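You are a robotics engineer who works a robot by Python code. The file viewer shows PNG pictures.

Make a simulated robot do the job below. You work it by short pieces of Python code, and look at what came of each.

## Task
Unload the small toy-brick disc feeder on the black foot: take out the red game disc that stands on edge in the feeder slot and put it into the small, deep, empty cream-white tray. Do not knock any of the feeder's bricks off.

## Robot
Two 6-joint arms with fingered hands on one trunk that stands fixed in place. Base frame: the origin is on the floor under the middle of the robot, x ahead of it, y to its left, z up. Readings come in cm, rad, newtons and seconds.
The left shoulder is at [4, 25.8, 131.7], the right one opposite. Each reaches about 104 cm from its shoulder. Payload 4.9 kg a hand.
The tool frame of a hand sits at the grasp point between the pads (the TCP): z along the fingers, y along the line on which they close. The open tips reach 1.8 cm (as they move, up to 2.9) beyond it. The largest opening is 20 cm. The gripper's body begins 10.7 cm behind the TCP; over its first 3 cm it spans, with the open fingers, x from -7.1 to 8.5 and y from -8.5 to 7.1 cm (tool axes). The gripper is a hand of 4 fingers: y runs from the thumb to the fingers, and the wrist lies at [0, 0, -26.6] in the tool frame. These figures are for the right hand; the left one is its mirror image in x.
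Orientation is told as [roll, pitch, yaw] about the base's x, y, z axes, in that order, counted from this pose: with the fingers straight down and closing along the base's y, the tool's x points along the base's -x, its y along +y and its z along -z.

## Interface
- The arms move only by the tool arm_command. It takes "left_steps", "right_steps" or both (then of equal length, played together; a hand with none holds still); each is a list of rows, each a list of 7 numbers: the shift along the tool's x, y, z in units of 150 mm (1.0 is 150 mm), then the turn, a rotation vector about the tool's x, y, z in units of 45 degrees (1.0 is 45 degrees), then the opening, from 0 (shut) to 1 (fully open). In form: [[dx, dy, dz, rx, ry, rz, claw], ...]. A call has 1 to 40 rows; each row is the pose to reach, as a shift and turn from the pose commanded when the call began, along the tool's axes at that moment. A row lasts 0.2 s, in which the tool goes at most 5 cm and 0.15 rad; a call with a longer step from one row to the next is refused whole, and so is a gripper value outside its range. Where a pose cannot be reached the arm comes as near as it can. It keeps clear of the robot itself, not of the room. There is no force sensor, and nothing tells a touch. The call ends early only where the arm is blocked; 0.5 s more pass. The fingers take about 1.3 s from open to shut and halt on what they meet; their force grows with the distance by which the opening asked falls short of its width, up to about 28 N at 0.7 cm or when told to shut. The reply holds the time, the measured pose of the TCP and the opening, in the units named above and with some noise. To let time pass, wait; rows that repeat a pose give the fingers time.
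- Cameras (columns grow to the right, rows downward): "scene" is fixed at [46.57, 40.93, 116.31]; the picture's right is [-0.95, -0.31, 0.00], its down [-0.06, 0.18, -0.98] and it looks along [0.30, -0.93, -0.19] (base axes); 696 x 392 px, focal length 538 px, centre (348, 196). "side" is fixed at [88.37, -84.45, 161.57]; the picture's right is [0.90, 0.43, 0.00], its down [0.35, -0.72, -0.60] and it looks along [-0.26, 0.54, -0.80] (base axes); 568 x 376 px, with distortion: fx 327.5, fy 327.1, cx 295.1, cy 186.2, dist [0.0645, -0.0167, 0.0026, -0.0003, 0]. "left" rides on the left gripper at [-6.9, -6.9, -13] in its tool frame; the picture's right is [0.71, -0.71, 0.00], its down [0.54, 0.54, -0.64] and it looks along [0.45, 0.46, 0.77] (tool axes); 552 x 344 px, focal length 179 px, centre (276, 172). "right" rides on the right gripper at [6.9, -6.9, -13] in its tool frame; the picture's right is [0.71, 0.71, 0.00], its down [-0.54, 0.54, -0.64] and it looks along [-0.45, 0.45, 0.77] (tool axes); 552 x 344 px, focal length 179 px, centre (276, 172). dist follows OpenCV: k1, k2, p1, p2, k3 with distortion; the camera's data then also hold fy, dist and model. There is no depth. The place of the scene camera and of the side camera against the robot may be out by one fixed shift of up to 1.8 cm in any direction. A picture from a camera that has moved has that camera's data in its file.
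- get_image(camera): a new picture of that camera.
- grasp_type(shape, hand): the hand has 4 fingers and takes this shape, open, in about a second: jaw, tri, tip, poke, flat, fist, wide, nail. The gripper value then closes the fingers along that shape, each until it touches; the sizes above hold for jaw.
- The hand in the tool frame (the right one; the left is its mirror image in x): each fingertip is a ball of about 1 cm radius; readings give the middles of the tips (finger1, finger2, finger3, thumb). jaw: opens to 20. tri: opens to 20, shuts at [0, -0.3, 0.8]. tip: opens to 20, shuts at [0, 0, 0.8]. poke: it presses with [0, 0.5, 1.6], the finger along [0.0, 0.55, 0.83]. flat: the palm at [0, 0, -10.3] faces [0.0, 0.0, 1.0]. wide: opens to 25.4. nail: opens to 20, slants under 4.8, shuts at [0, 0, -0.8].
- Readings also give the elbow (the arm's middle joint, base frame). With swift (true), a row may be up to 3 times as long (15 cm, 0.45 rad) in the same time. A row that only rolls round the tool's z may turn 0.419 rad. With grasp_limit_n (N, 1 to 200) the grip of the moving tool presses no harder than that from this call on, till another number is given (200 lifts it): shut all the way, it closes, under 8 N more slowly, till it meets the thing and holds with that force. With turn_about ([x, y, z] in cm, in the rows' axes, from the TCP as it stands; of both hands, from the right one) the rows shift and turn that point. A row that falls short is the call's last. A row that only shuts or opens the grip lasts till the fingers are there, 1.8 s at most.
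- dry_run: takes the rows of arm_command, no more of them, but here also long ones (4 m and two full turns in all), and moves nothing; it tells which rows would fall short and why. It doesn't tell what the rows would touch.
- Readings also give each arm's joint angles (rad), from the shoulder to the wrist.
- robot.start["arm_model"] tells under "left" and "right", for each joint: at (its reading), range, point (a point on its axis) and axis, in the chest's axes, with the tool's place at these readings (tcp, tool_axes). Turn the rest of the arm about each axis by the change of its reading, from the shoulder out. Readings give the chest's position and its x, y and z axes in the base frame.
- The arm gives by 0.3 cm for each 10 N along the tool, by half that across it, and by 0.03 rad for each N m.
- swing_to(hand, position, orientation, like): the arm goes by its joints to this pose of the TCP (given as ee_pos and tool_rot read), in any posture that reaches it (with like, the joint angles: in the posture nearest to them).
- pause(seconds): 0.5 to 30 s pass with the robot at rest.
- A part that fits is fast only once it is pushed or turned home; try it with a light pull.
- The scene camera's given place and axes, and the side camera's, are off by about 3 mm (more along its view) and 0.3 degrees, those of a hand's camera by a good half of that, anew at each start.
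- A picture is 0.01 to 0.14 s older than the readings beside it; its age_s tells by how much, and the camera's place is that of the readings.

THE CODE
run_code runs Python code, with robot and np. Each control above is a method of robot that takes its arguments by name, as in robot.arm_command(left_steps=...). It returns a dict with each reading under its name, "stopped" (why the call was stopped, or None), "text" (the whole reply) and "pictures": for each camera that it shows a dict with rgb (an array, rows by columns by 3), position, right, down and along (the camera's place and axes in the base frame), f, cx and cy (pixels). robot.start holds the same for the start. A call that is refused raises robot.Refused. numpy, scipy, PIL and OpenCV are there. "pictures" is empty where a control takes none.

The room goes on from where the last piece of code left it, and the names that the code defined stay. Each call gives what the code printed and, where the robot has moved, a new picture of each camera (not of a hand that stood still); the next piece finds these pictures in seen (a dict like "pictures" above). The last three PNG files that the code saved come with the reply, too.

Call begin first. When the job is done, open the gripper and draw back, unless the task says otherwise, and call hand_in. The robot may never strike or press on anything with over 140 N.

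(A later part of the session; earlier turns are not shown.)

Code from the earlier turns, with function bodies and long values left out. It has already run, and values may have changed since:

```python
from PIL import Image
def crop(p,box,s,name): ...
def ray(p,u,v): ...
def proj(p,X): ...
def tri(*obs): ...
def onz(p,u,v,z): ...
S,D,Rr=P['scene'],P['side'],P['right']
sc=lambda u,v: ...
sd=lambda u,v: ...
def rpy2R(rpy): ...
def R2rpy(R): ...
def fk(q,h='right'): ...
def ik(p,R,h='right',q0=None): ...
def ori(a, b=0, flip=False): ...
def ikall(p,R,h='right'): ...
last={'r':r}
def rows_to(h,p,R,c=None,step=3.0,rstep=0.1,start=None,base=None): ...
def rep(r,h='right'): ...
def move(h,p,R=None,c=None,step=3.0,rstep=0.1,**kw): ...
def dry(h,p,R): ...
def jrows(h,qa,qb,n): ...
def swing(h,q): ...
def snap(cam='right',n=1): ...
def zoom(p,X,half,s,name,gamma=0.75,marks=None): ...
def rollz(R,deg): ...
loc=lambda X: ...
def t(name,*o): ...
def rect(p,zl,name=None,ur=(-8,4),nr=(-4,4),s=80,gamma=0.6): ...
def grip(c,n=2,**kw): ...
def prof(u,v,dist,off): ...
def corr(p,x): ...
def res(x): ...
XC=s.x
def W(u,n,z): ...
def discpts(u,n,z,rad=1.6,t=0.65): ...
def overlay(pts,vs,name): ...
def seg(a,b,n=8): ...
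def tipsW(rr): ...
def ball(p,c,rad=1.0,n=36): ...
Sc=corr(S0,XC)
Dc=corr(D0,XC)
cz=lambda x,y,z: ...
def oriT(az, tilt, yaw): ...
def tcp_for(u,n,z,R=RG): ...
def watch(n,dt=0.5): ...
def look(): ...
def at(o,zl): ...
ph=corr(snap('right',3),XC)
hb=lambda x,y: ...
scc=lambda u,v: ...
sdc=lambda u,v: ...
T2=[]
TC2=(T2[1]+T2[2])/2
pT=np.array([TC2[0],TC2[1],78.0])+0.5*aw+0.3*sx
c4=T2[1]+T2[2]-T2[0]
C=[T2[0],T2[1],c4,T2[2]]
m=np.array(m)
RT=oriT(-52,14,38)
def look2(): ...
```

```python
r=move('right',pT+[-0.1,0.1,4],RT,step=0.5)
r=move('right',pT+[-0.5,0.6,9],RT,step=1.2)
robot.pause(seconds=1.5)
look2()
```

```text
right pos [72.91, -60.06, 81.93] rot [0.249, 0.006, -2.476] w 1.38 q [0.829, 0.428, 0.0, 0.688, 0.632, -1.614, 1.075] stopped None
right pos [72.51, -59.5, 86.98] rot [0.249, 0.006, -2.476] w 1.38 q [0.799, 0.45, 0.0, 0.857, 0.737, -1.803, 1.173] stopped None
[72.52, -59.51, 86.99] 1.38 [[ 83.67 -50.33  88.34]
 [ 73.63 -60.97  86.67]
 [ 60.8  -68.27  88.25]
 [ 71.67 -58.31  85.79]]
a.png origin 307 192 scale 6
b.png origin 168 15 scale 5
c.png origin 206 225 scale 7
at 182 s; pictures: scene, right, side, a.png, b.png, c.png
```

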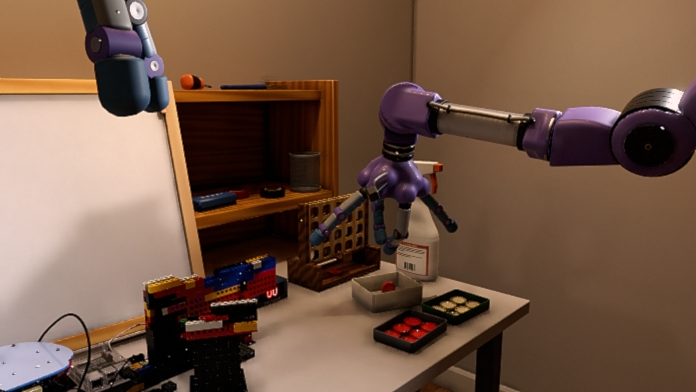

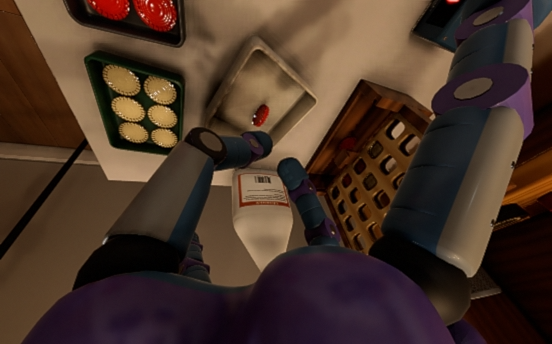

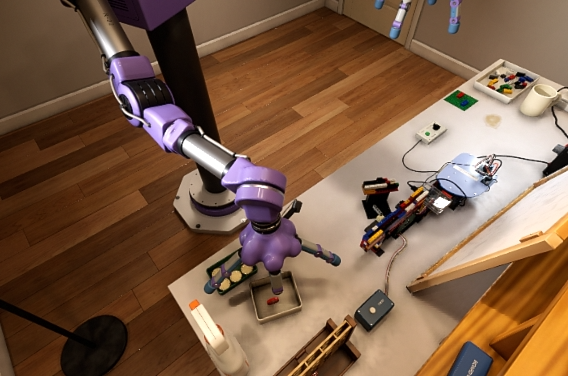

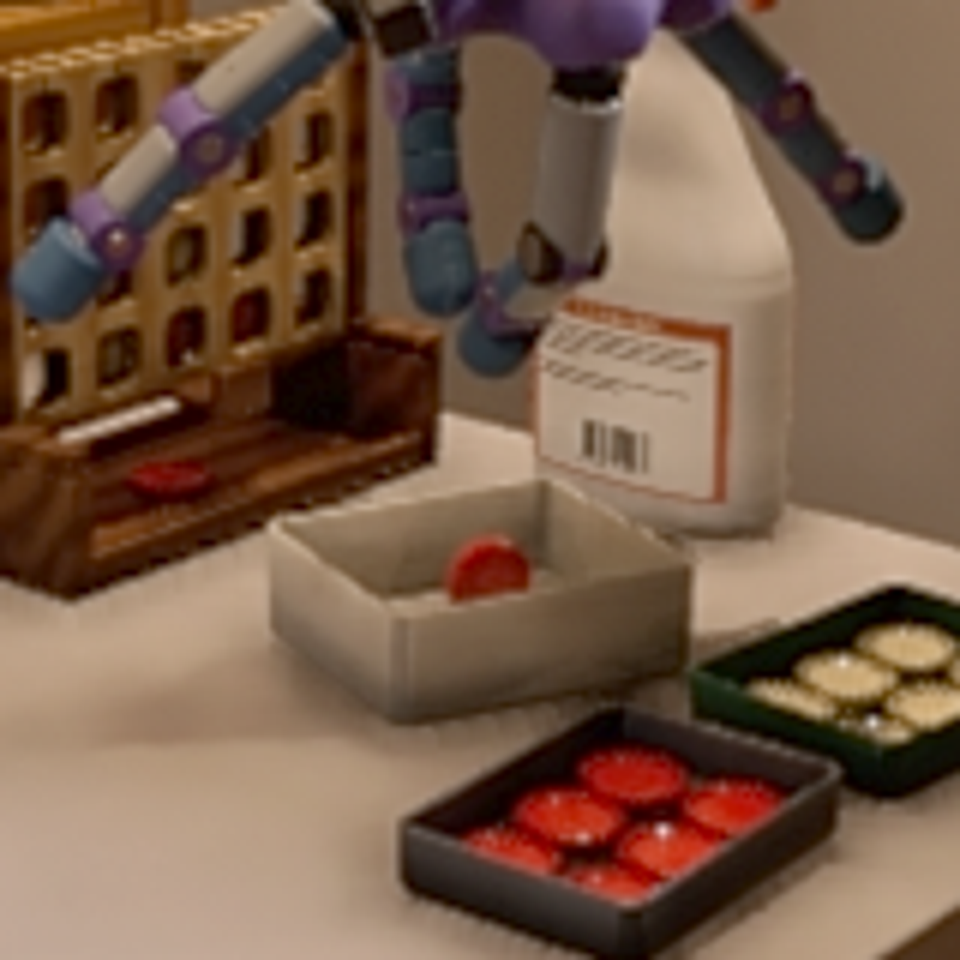

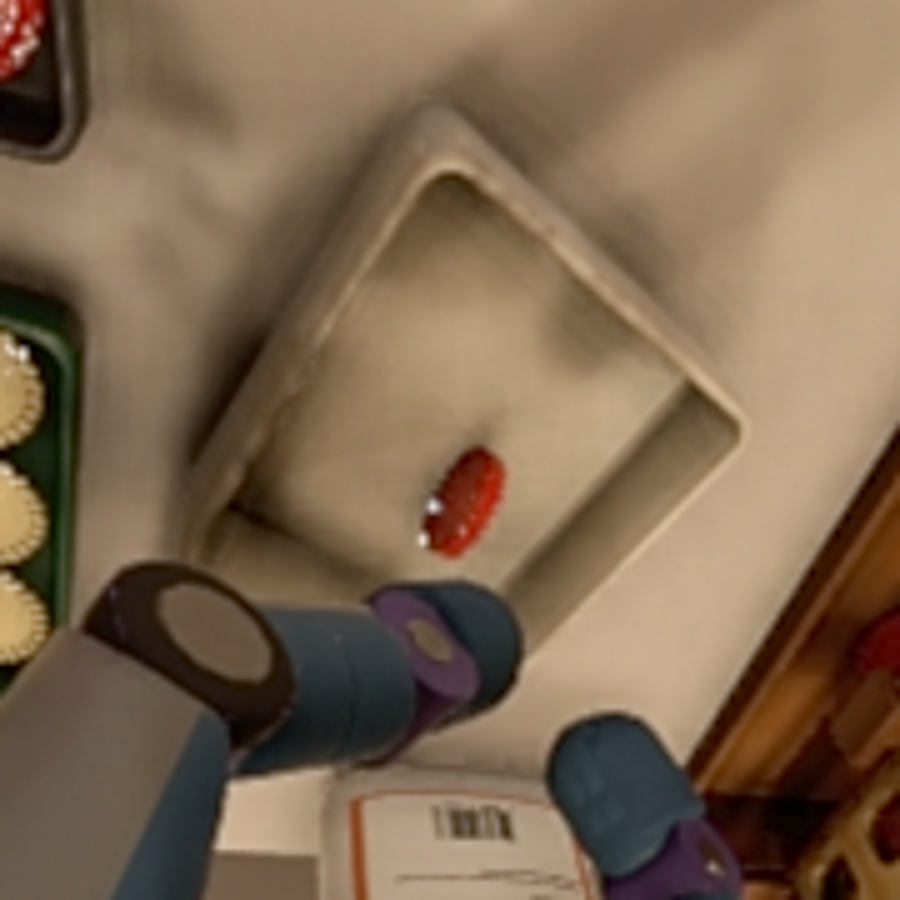

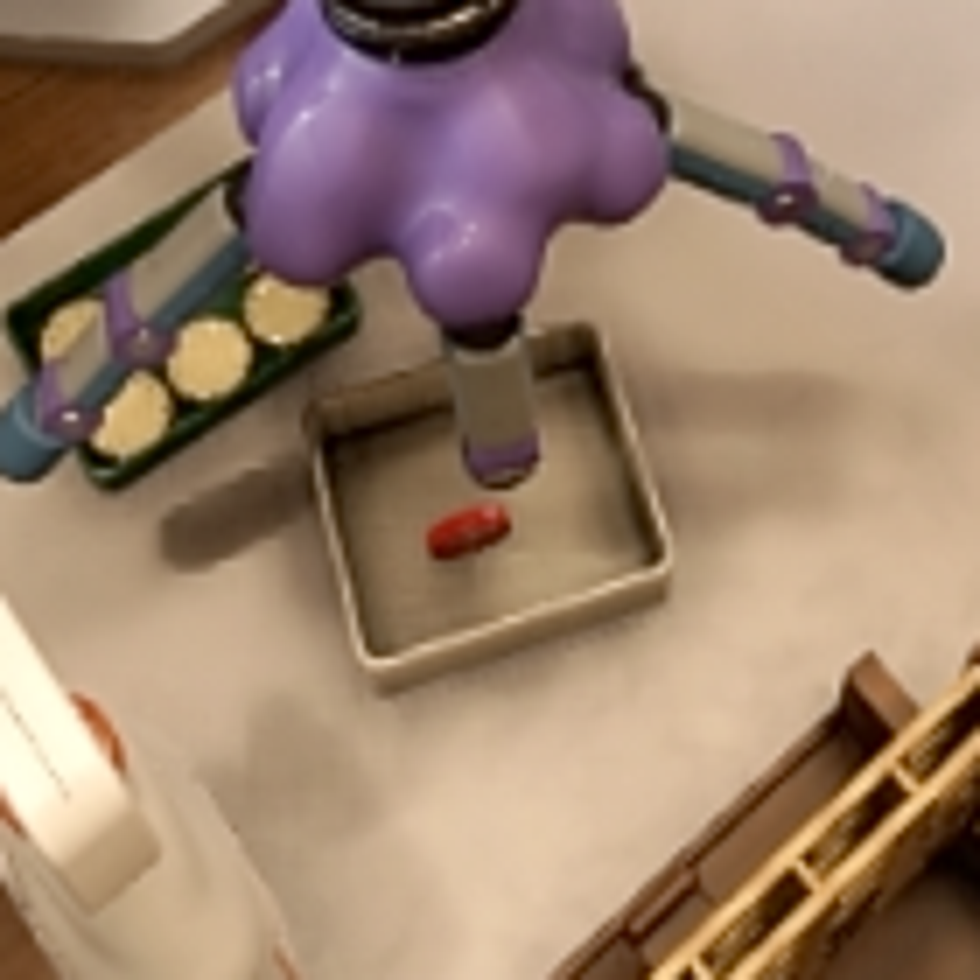

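```python
ps=corr(snap('scene',3),XC);ph=corr(snap('right',3),XC);pd=corr(snap('side',3),XC)
def redc(p,X,half):
    u,v=proj(p,X)[0];u0=int(u-half);v0=int(v-half);a=p['rgb'][v0:v0+2*half,u0:u0+2*half].astype(float)
    m=(a[...,0]>2.2*a[...,1])&(a[...,0]>35);ys,xs=np.nonzero(m);return (p,u0+xs.mean()+.5,v0+ys.mean()+.5)
X0=TC2-[0,0,2]
DC,e=tri(redc(ph,X0,30),redc(pd,X0,16));print(DC,e)
print('top',tri((ps,307+490/6,192+538/6),(ph,168+482/5,15+520/5)))
sa=(T2[1]-T2[0]);sa[2]=0;print(np.linalg.norm(sa));sa/=np.linalg.norm(sa);la=np.array([-sa[1],sa[0],0])
print('short axis',sa,'offset',(DC-TC2)@sa,(DC-TC2)@la)
print('hand-cam only',(onz(*redc(ph,X0,30),76.25)-TC2)@np.stack([sa,la],1))
```

```text
[ 72.07 -60.96  77.16] [0.14, 0.14]
top (array([ 72.27, -61.18,  77.82]), [0.26, 0.26])
9.262817824397935
short axis [ 0.69 -0.73  0.  ] offset 0.8055795515525116 -0.8115830731977971
hand-cam only [ 1.3  -1.07]
at 182 s; pictures: none, as the robot has not moved
```

```python
base=lambda s_,z:np.array([*(TC2+s_*sa-0.85*la)[:2],z])
RT2=oriT(-47,14,42)
bias=np.array([-0.15,0.05,0.1])
r=move('right',base(0.86,81)+bias,RT2,step=1.0,rstep=0.04)
r=move('right',base(0.86,78.3)+bias,RT2,step=0.4)
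r=move('right',base(-0.35,78.3)+bias,RT2,step=0.2)
robot.pause(seconds=0.5)
pm=corr(snap('right',1),XC)
r=move('right',base(-0.35,82)+bias,RT2,step=0.4)
r=move('right',base(-1.5,88)+bias,RT2,step=1.2)
robot.pause(seconds=1.5)
look2()
```

```text
right pos [72.24, -60.97, 81.15] rot [0.244, 0.01, -2.406] w 1.38 q [0.813, 0.45, 0.0, 0.679, 0.663, -1.585, 0.974] stopped None
right pos [72.06, -61.05, 78.31] rot [0.244, 0.008, -2.407] w 1.38 q [0.843, 0.436, 0.0, 0.565, 0.604, -1.473, 0.92] stopped None
right pos [71.37, -60.14, 78.42] rot [0.244, 0.01, -2.407] w 1.38 q [0.775, 0.438, 0.0, 0.681, 0.644, -1.534, 0.969] stopped None
right pos [71.25, -60.08, 82.1] rot [0.244, 0.008, -2.407] w 1.38 q [0.75, 0.459, 0.0, 0.806, 0.717, -1.67, 1.038] stopped None
right pos [70.49, -59.39, 88.01] rot [0.248, 0.008, -2.407] w 1.38 q [0.714, 0.49, 0.0, 1.011, 0.852, -1.894, 1.173] stopped None
[70.5, -59.37, 88.0] 1.38 [[ 80.99 -49.45  89.38]
 [ 71.71 -60.75  87.68]
 [ 59.41 -68.92  89.23]
 [ 69.57 -58.22  86.8 ]]
a.png origin 307 192 scale 6
b.png origin 181 11 scale 5
c.png origin 206 225 scale 7
at 194 s; pictures: scene, right, side, a.png, b.png, c.png
```

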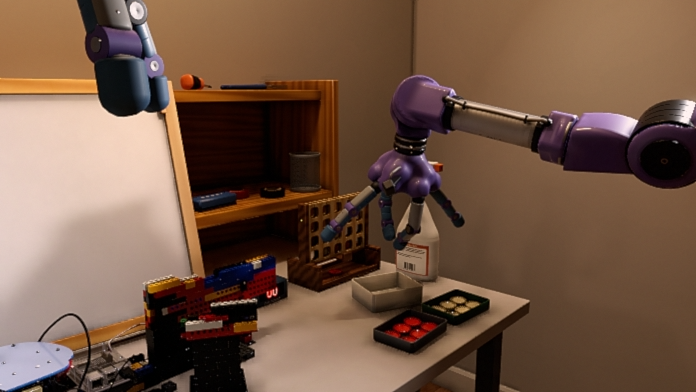

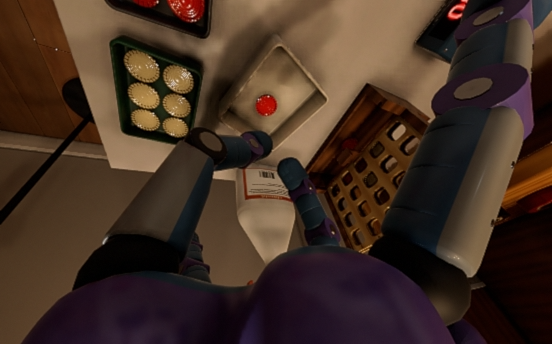

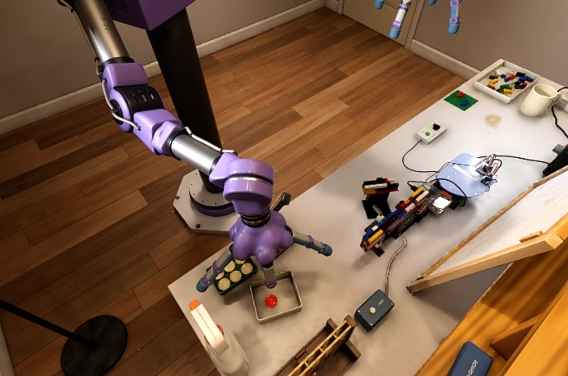

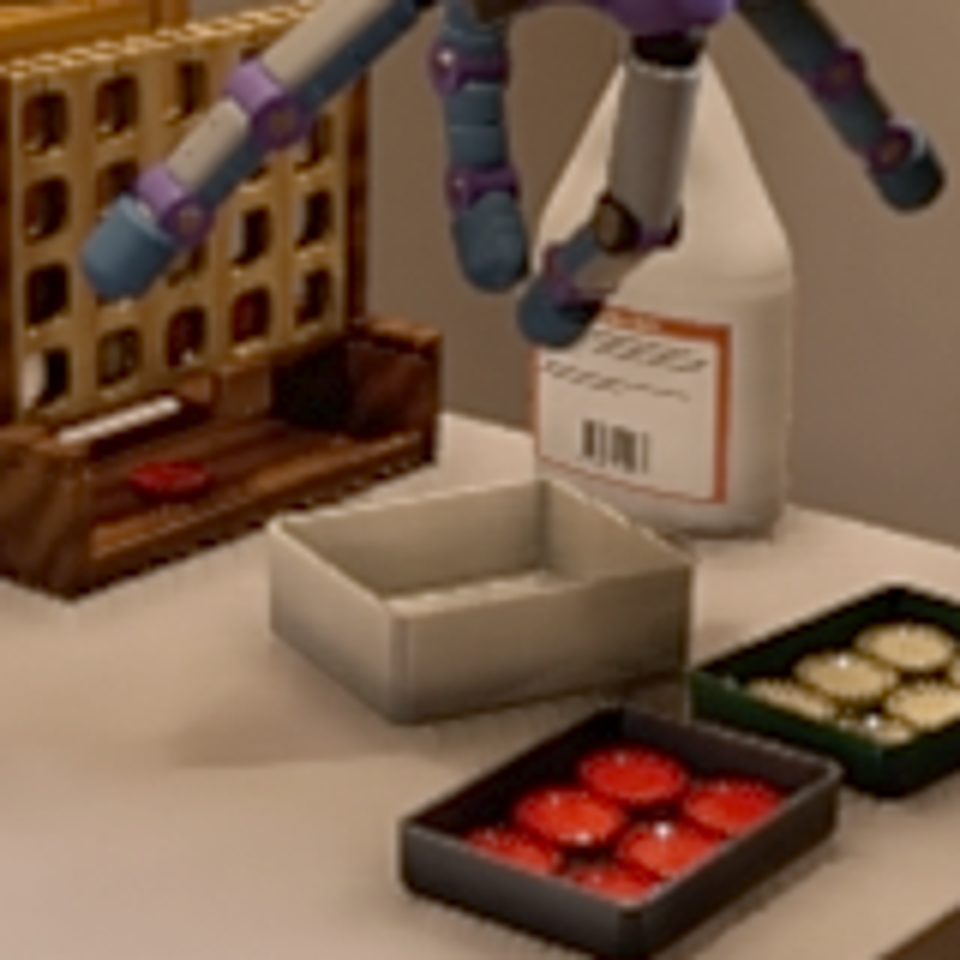

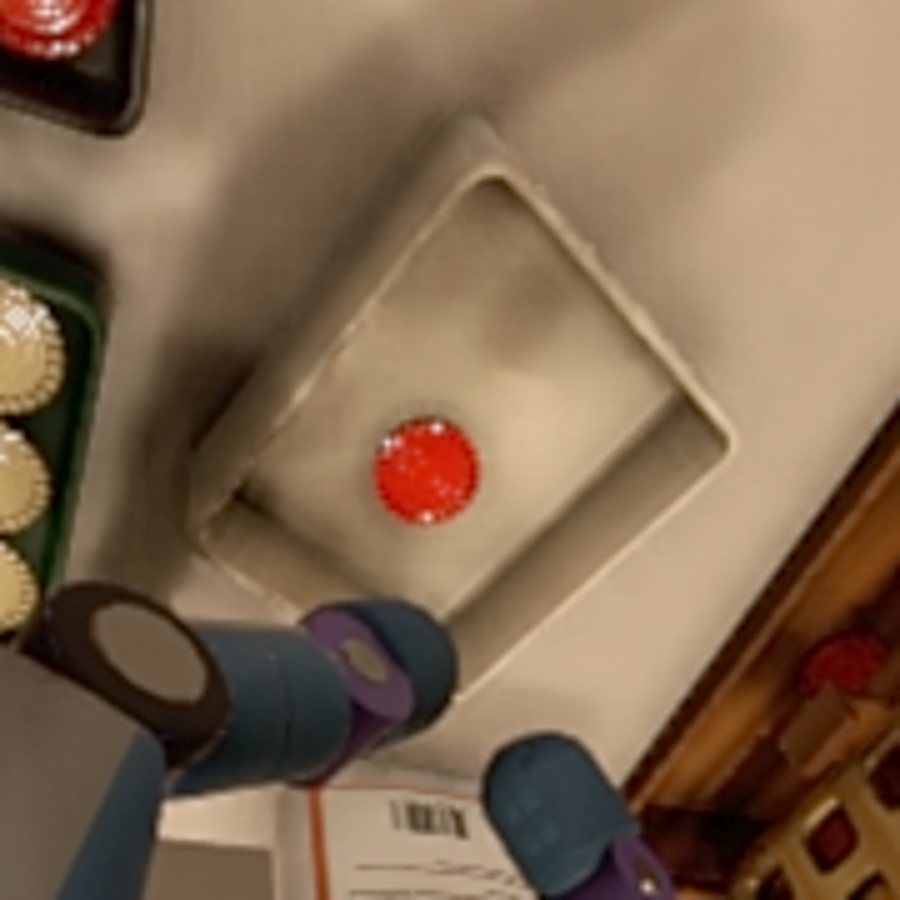

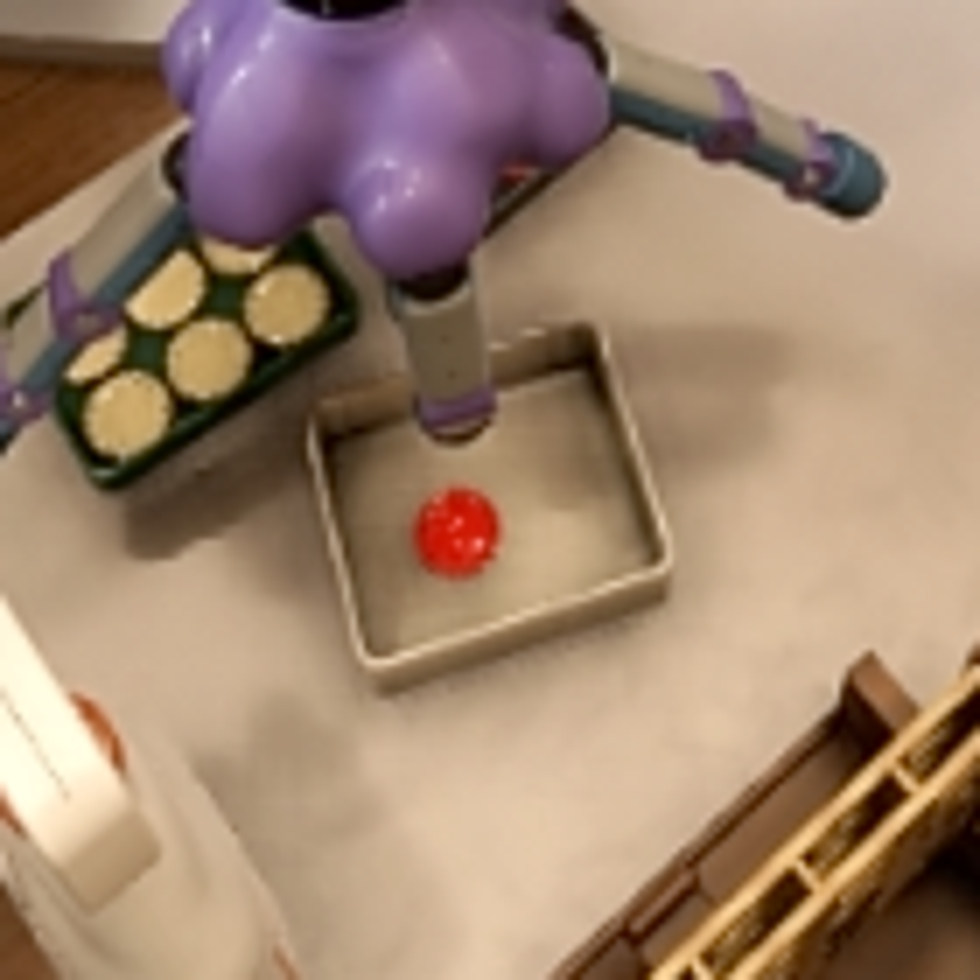

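```python
r=move('right',[69,-50,96],RT2,step=2)
r=move('right',[68,-42,106],ori(30,0,True),step=2,rstep=0.08)
r=robot.grasp_type(shape='jaw',hand='right');rep(r)
robot.pause(seconds=1)
Se=snap('scene',4);De=snap('side',4)
def cr(p,box,s,g=0.65):
    return np.array(Image.fromarray((255*(p['rgb']/255.)**g).astype(np.uint8)).crop(box).resize(((box[2]-box[0])*s,(box[3]-box[1])*s),Image.BICUBIC))
Image.fromarray(np.hstack([cr(S,(170,285,270,392),6),cr(Se,(170,285,270,392),6)])).save('a.png')
Image.fromarray(np.hstack([cr(D,(190,150,460,376),3,0.9),cr(De,(190,150,460,376),3,0.9)])).save('b.png')
```

```text
right pos [69.09, -50.14, 95.95] rot [0.25, 0.007, -2.407] w 1.38 q [0.67, 0.407, 0.0, 1.344, 1.044, -2.323, 1.534] stopped None
right pos [68.17, -41.98, 105.88] rot [0.003, 0.529, -2.517] w 1.38 q [0.579, 0.654, 0.0, 1.597, 1.689, -2.126, 1.806] stopped None
right pos [68.14, -42.02, 105.86] rot [0.002, 0.53, -2.514] w 18.97 q [0.578, 0.654, 0.0, 1.595, 1.689, -2.124, 1.805] stopped None
at 200 s; pictures: scene, right, side, a.png, b.png
```

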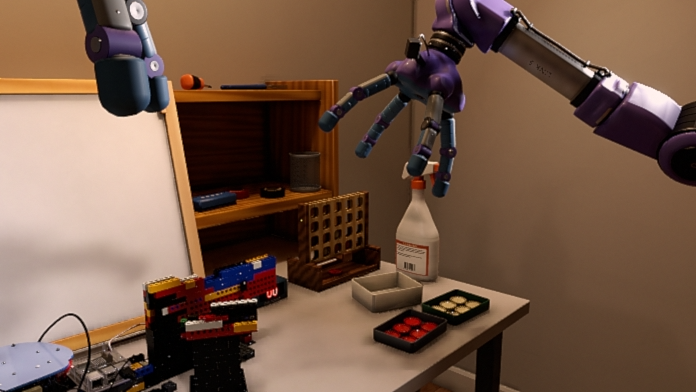

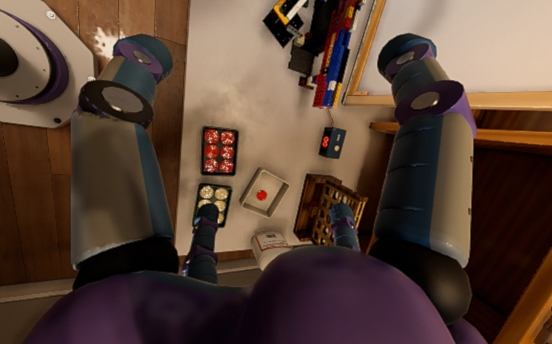

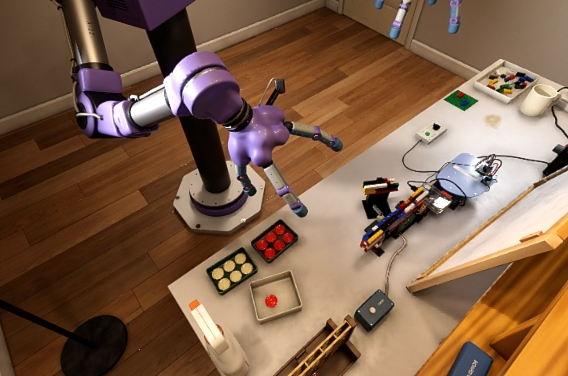

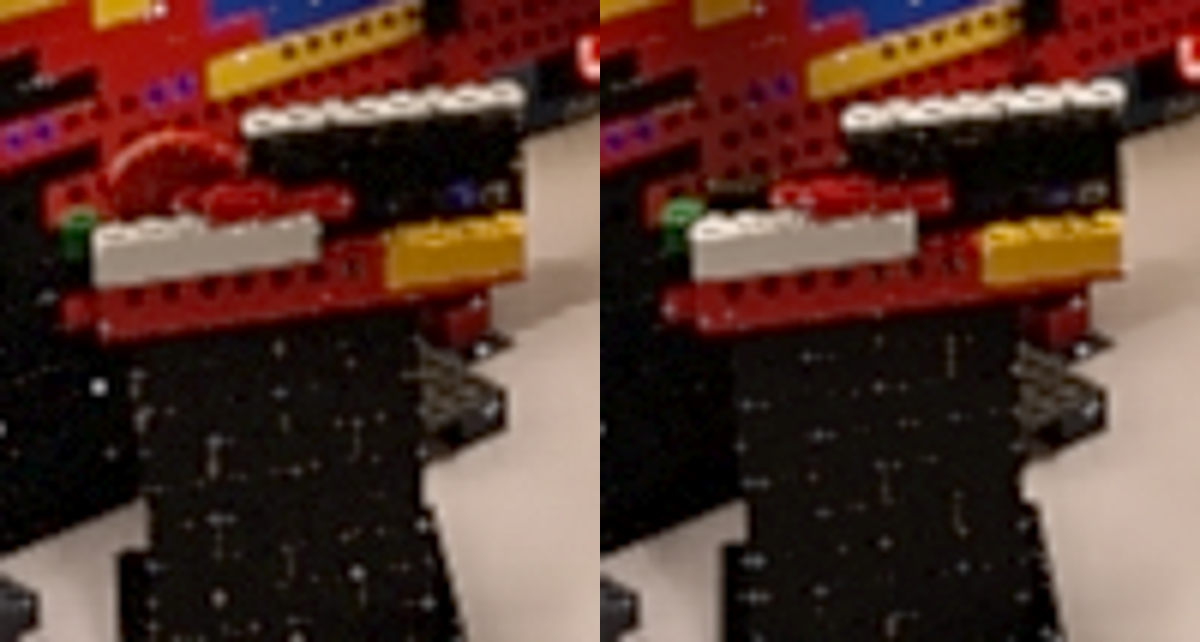

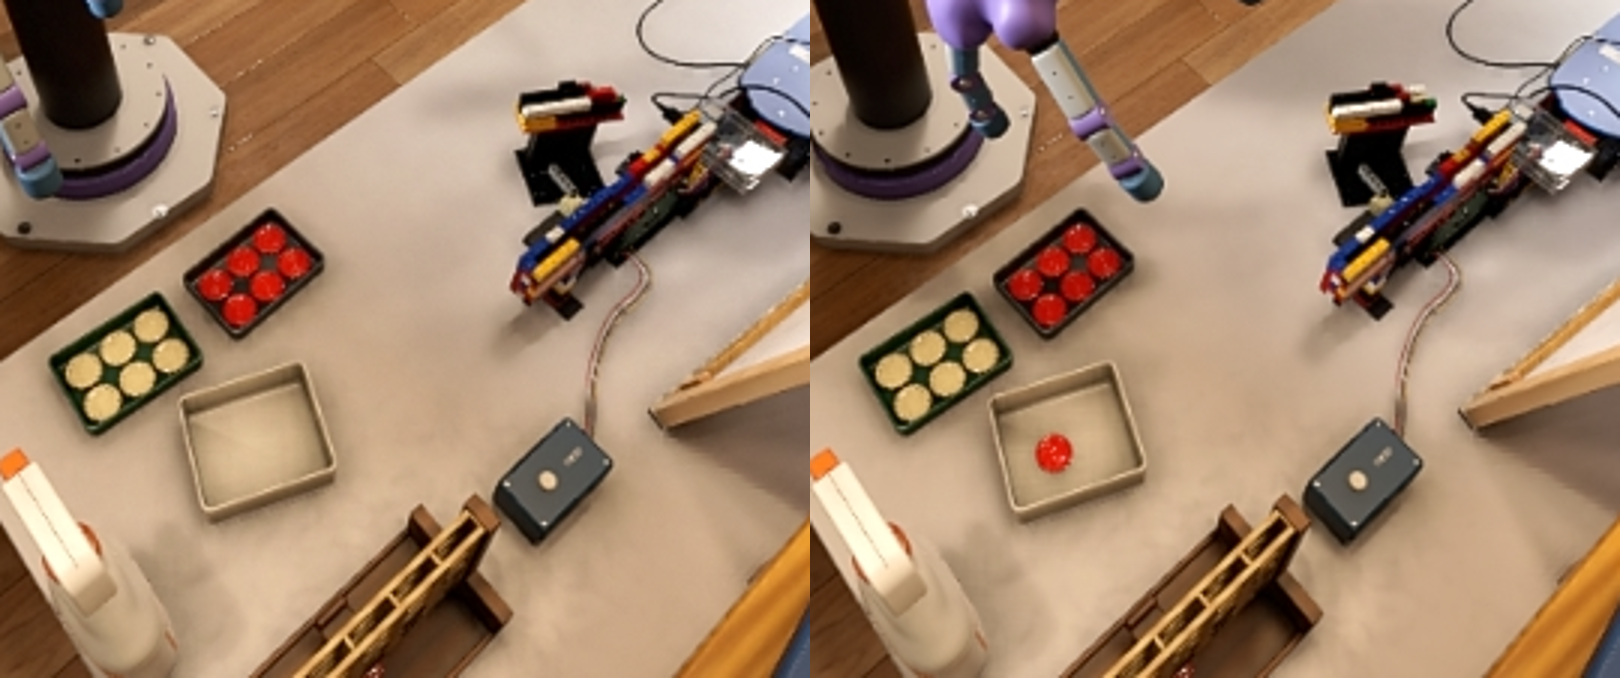

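Request:
hand_in()

```text
Handed in.
```

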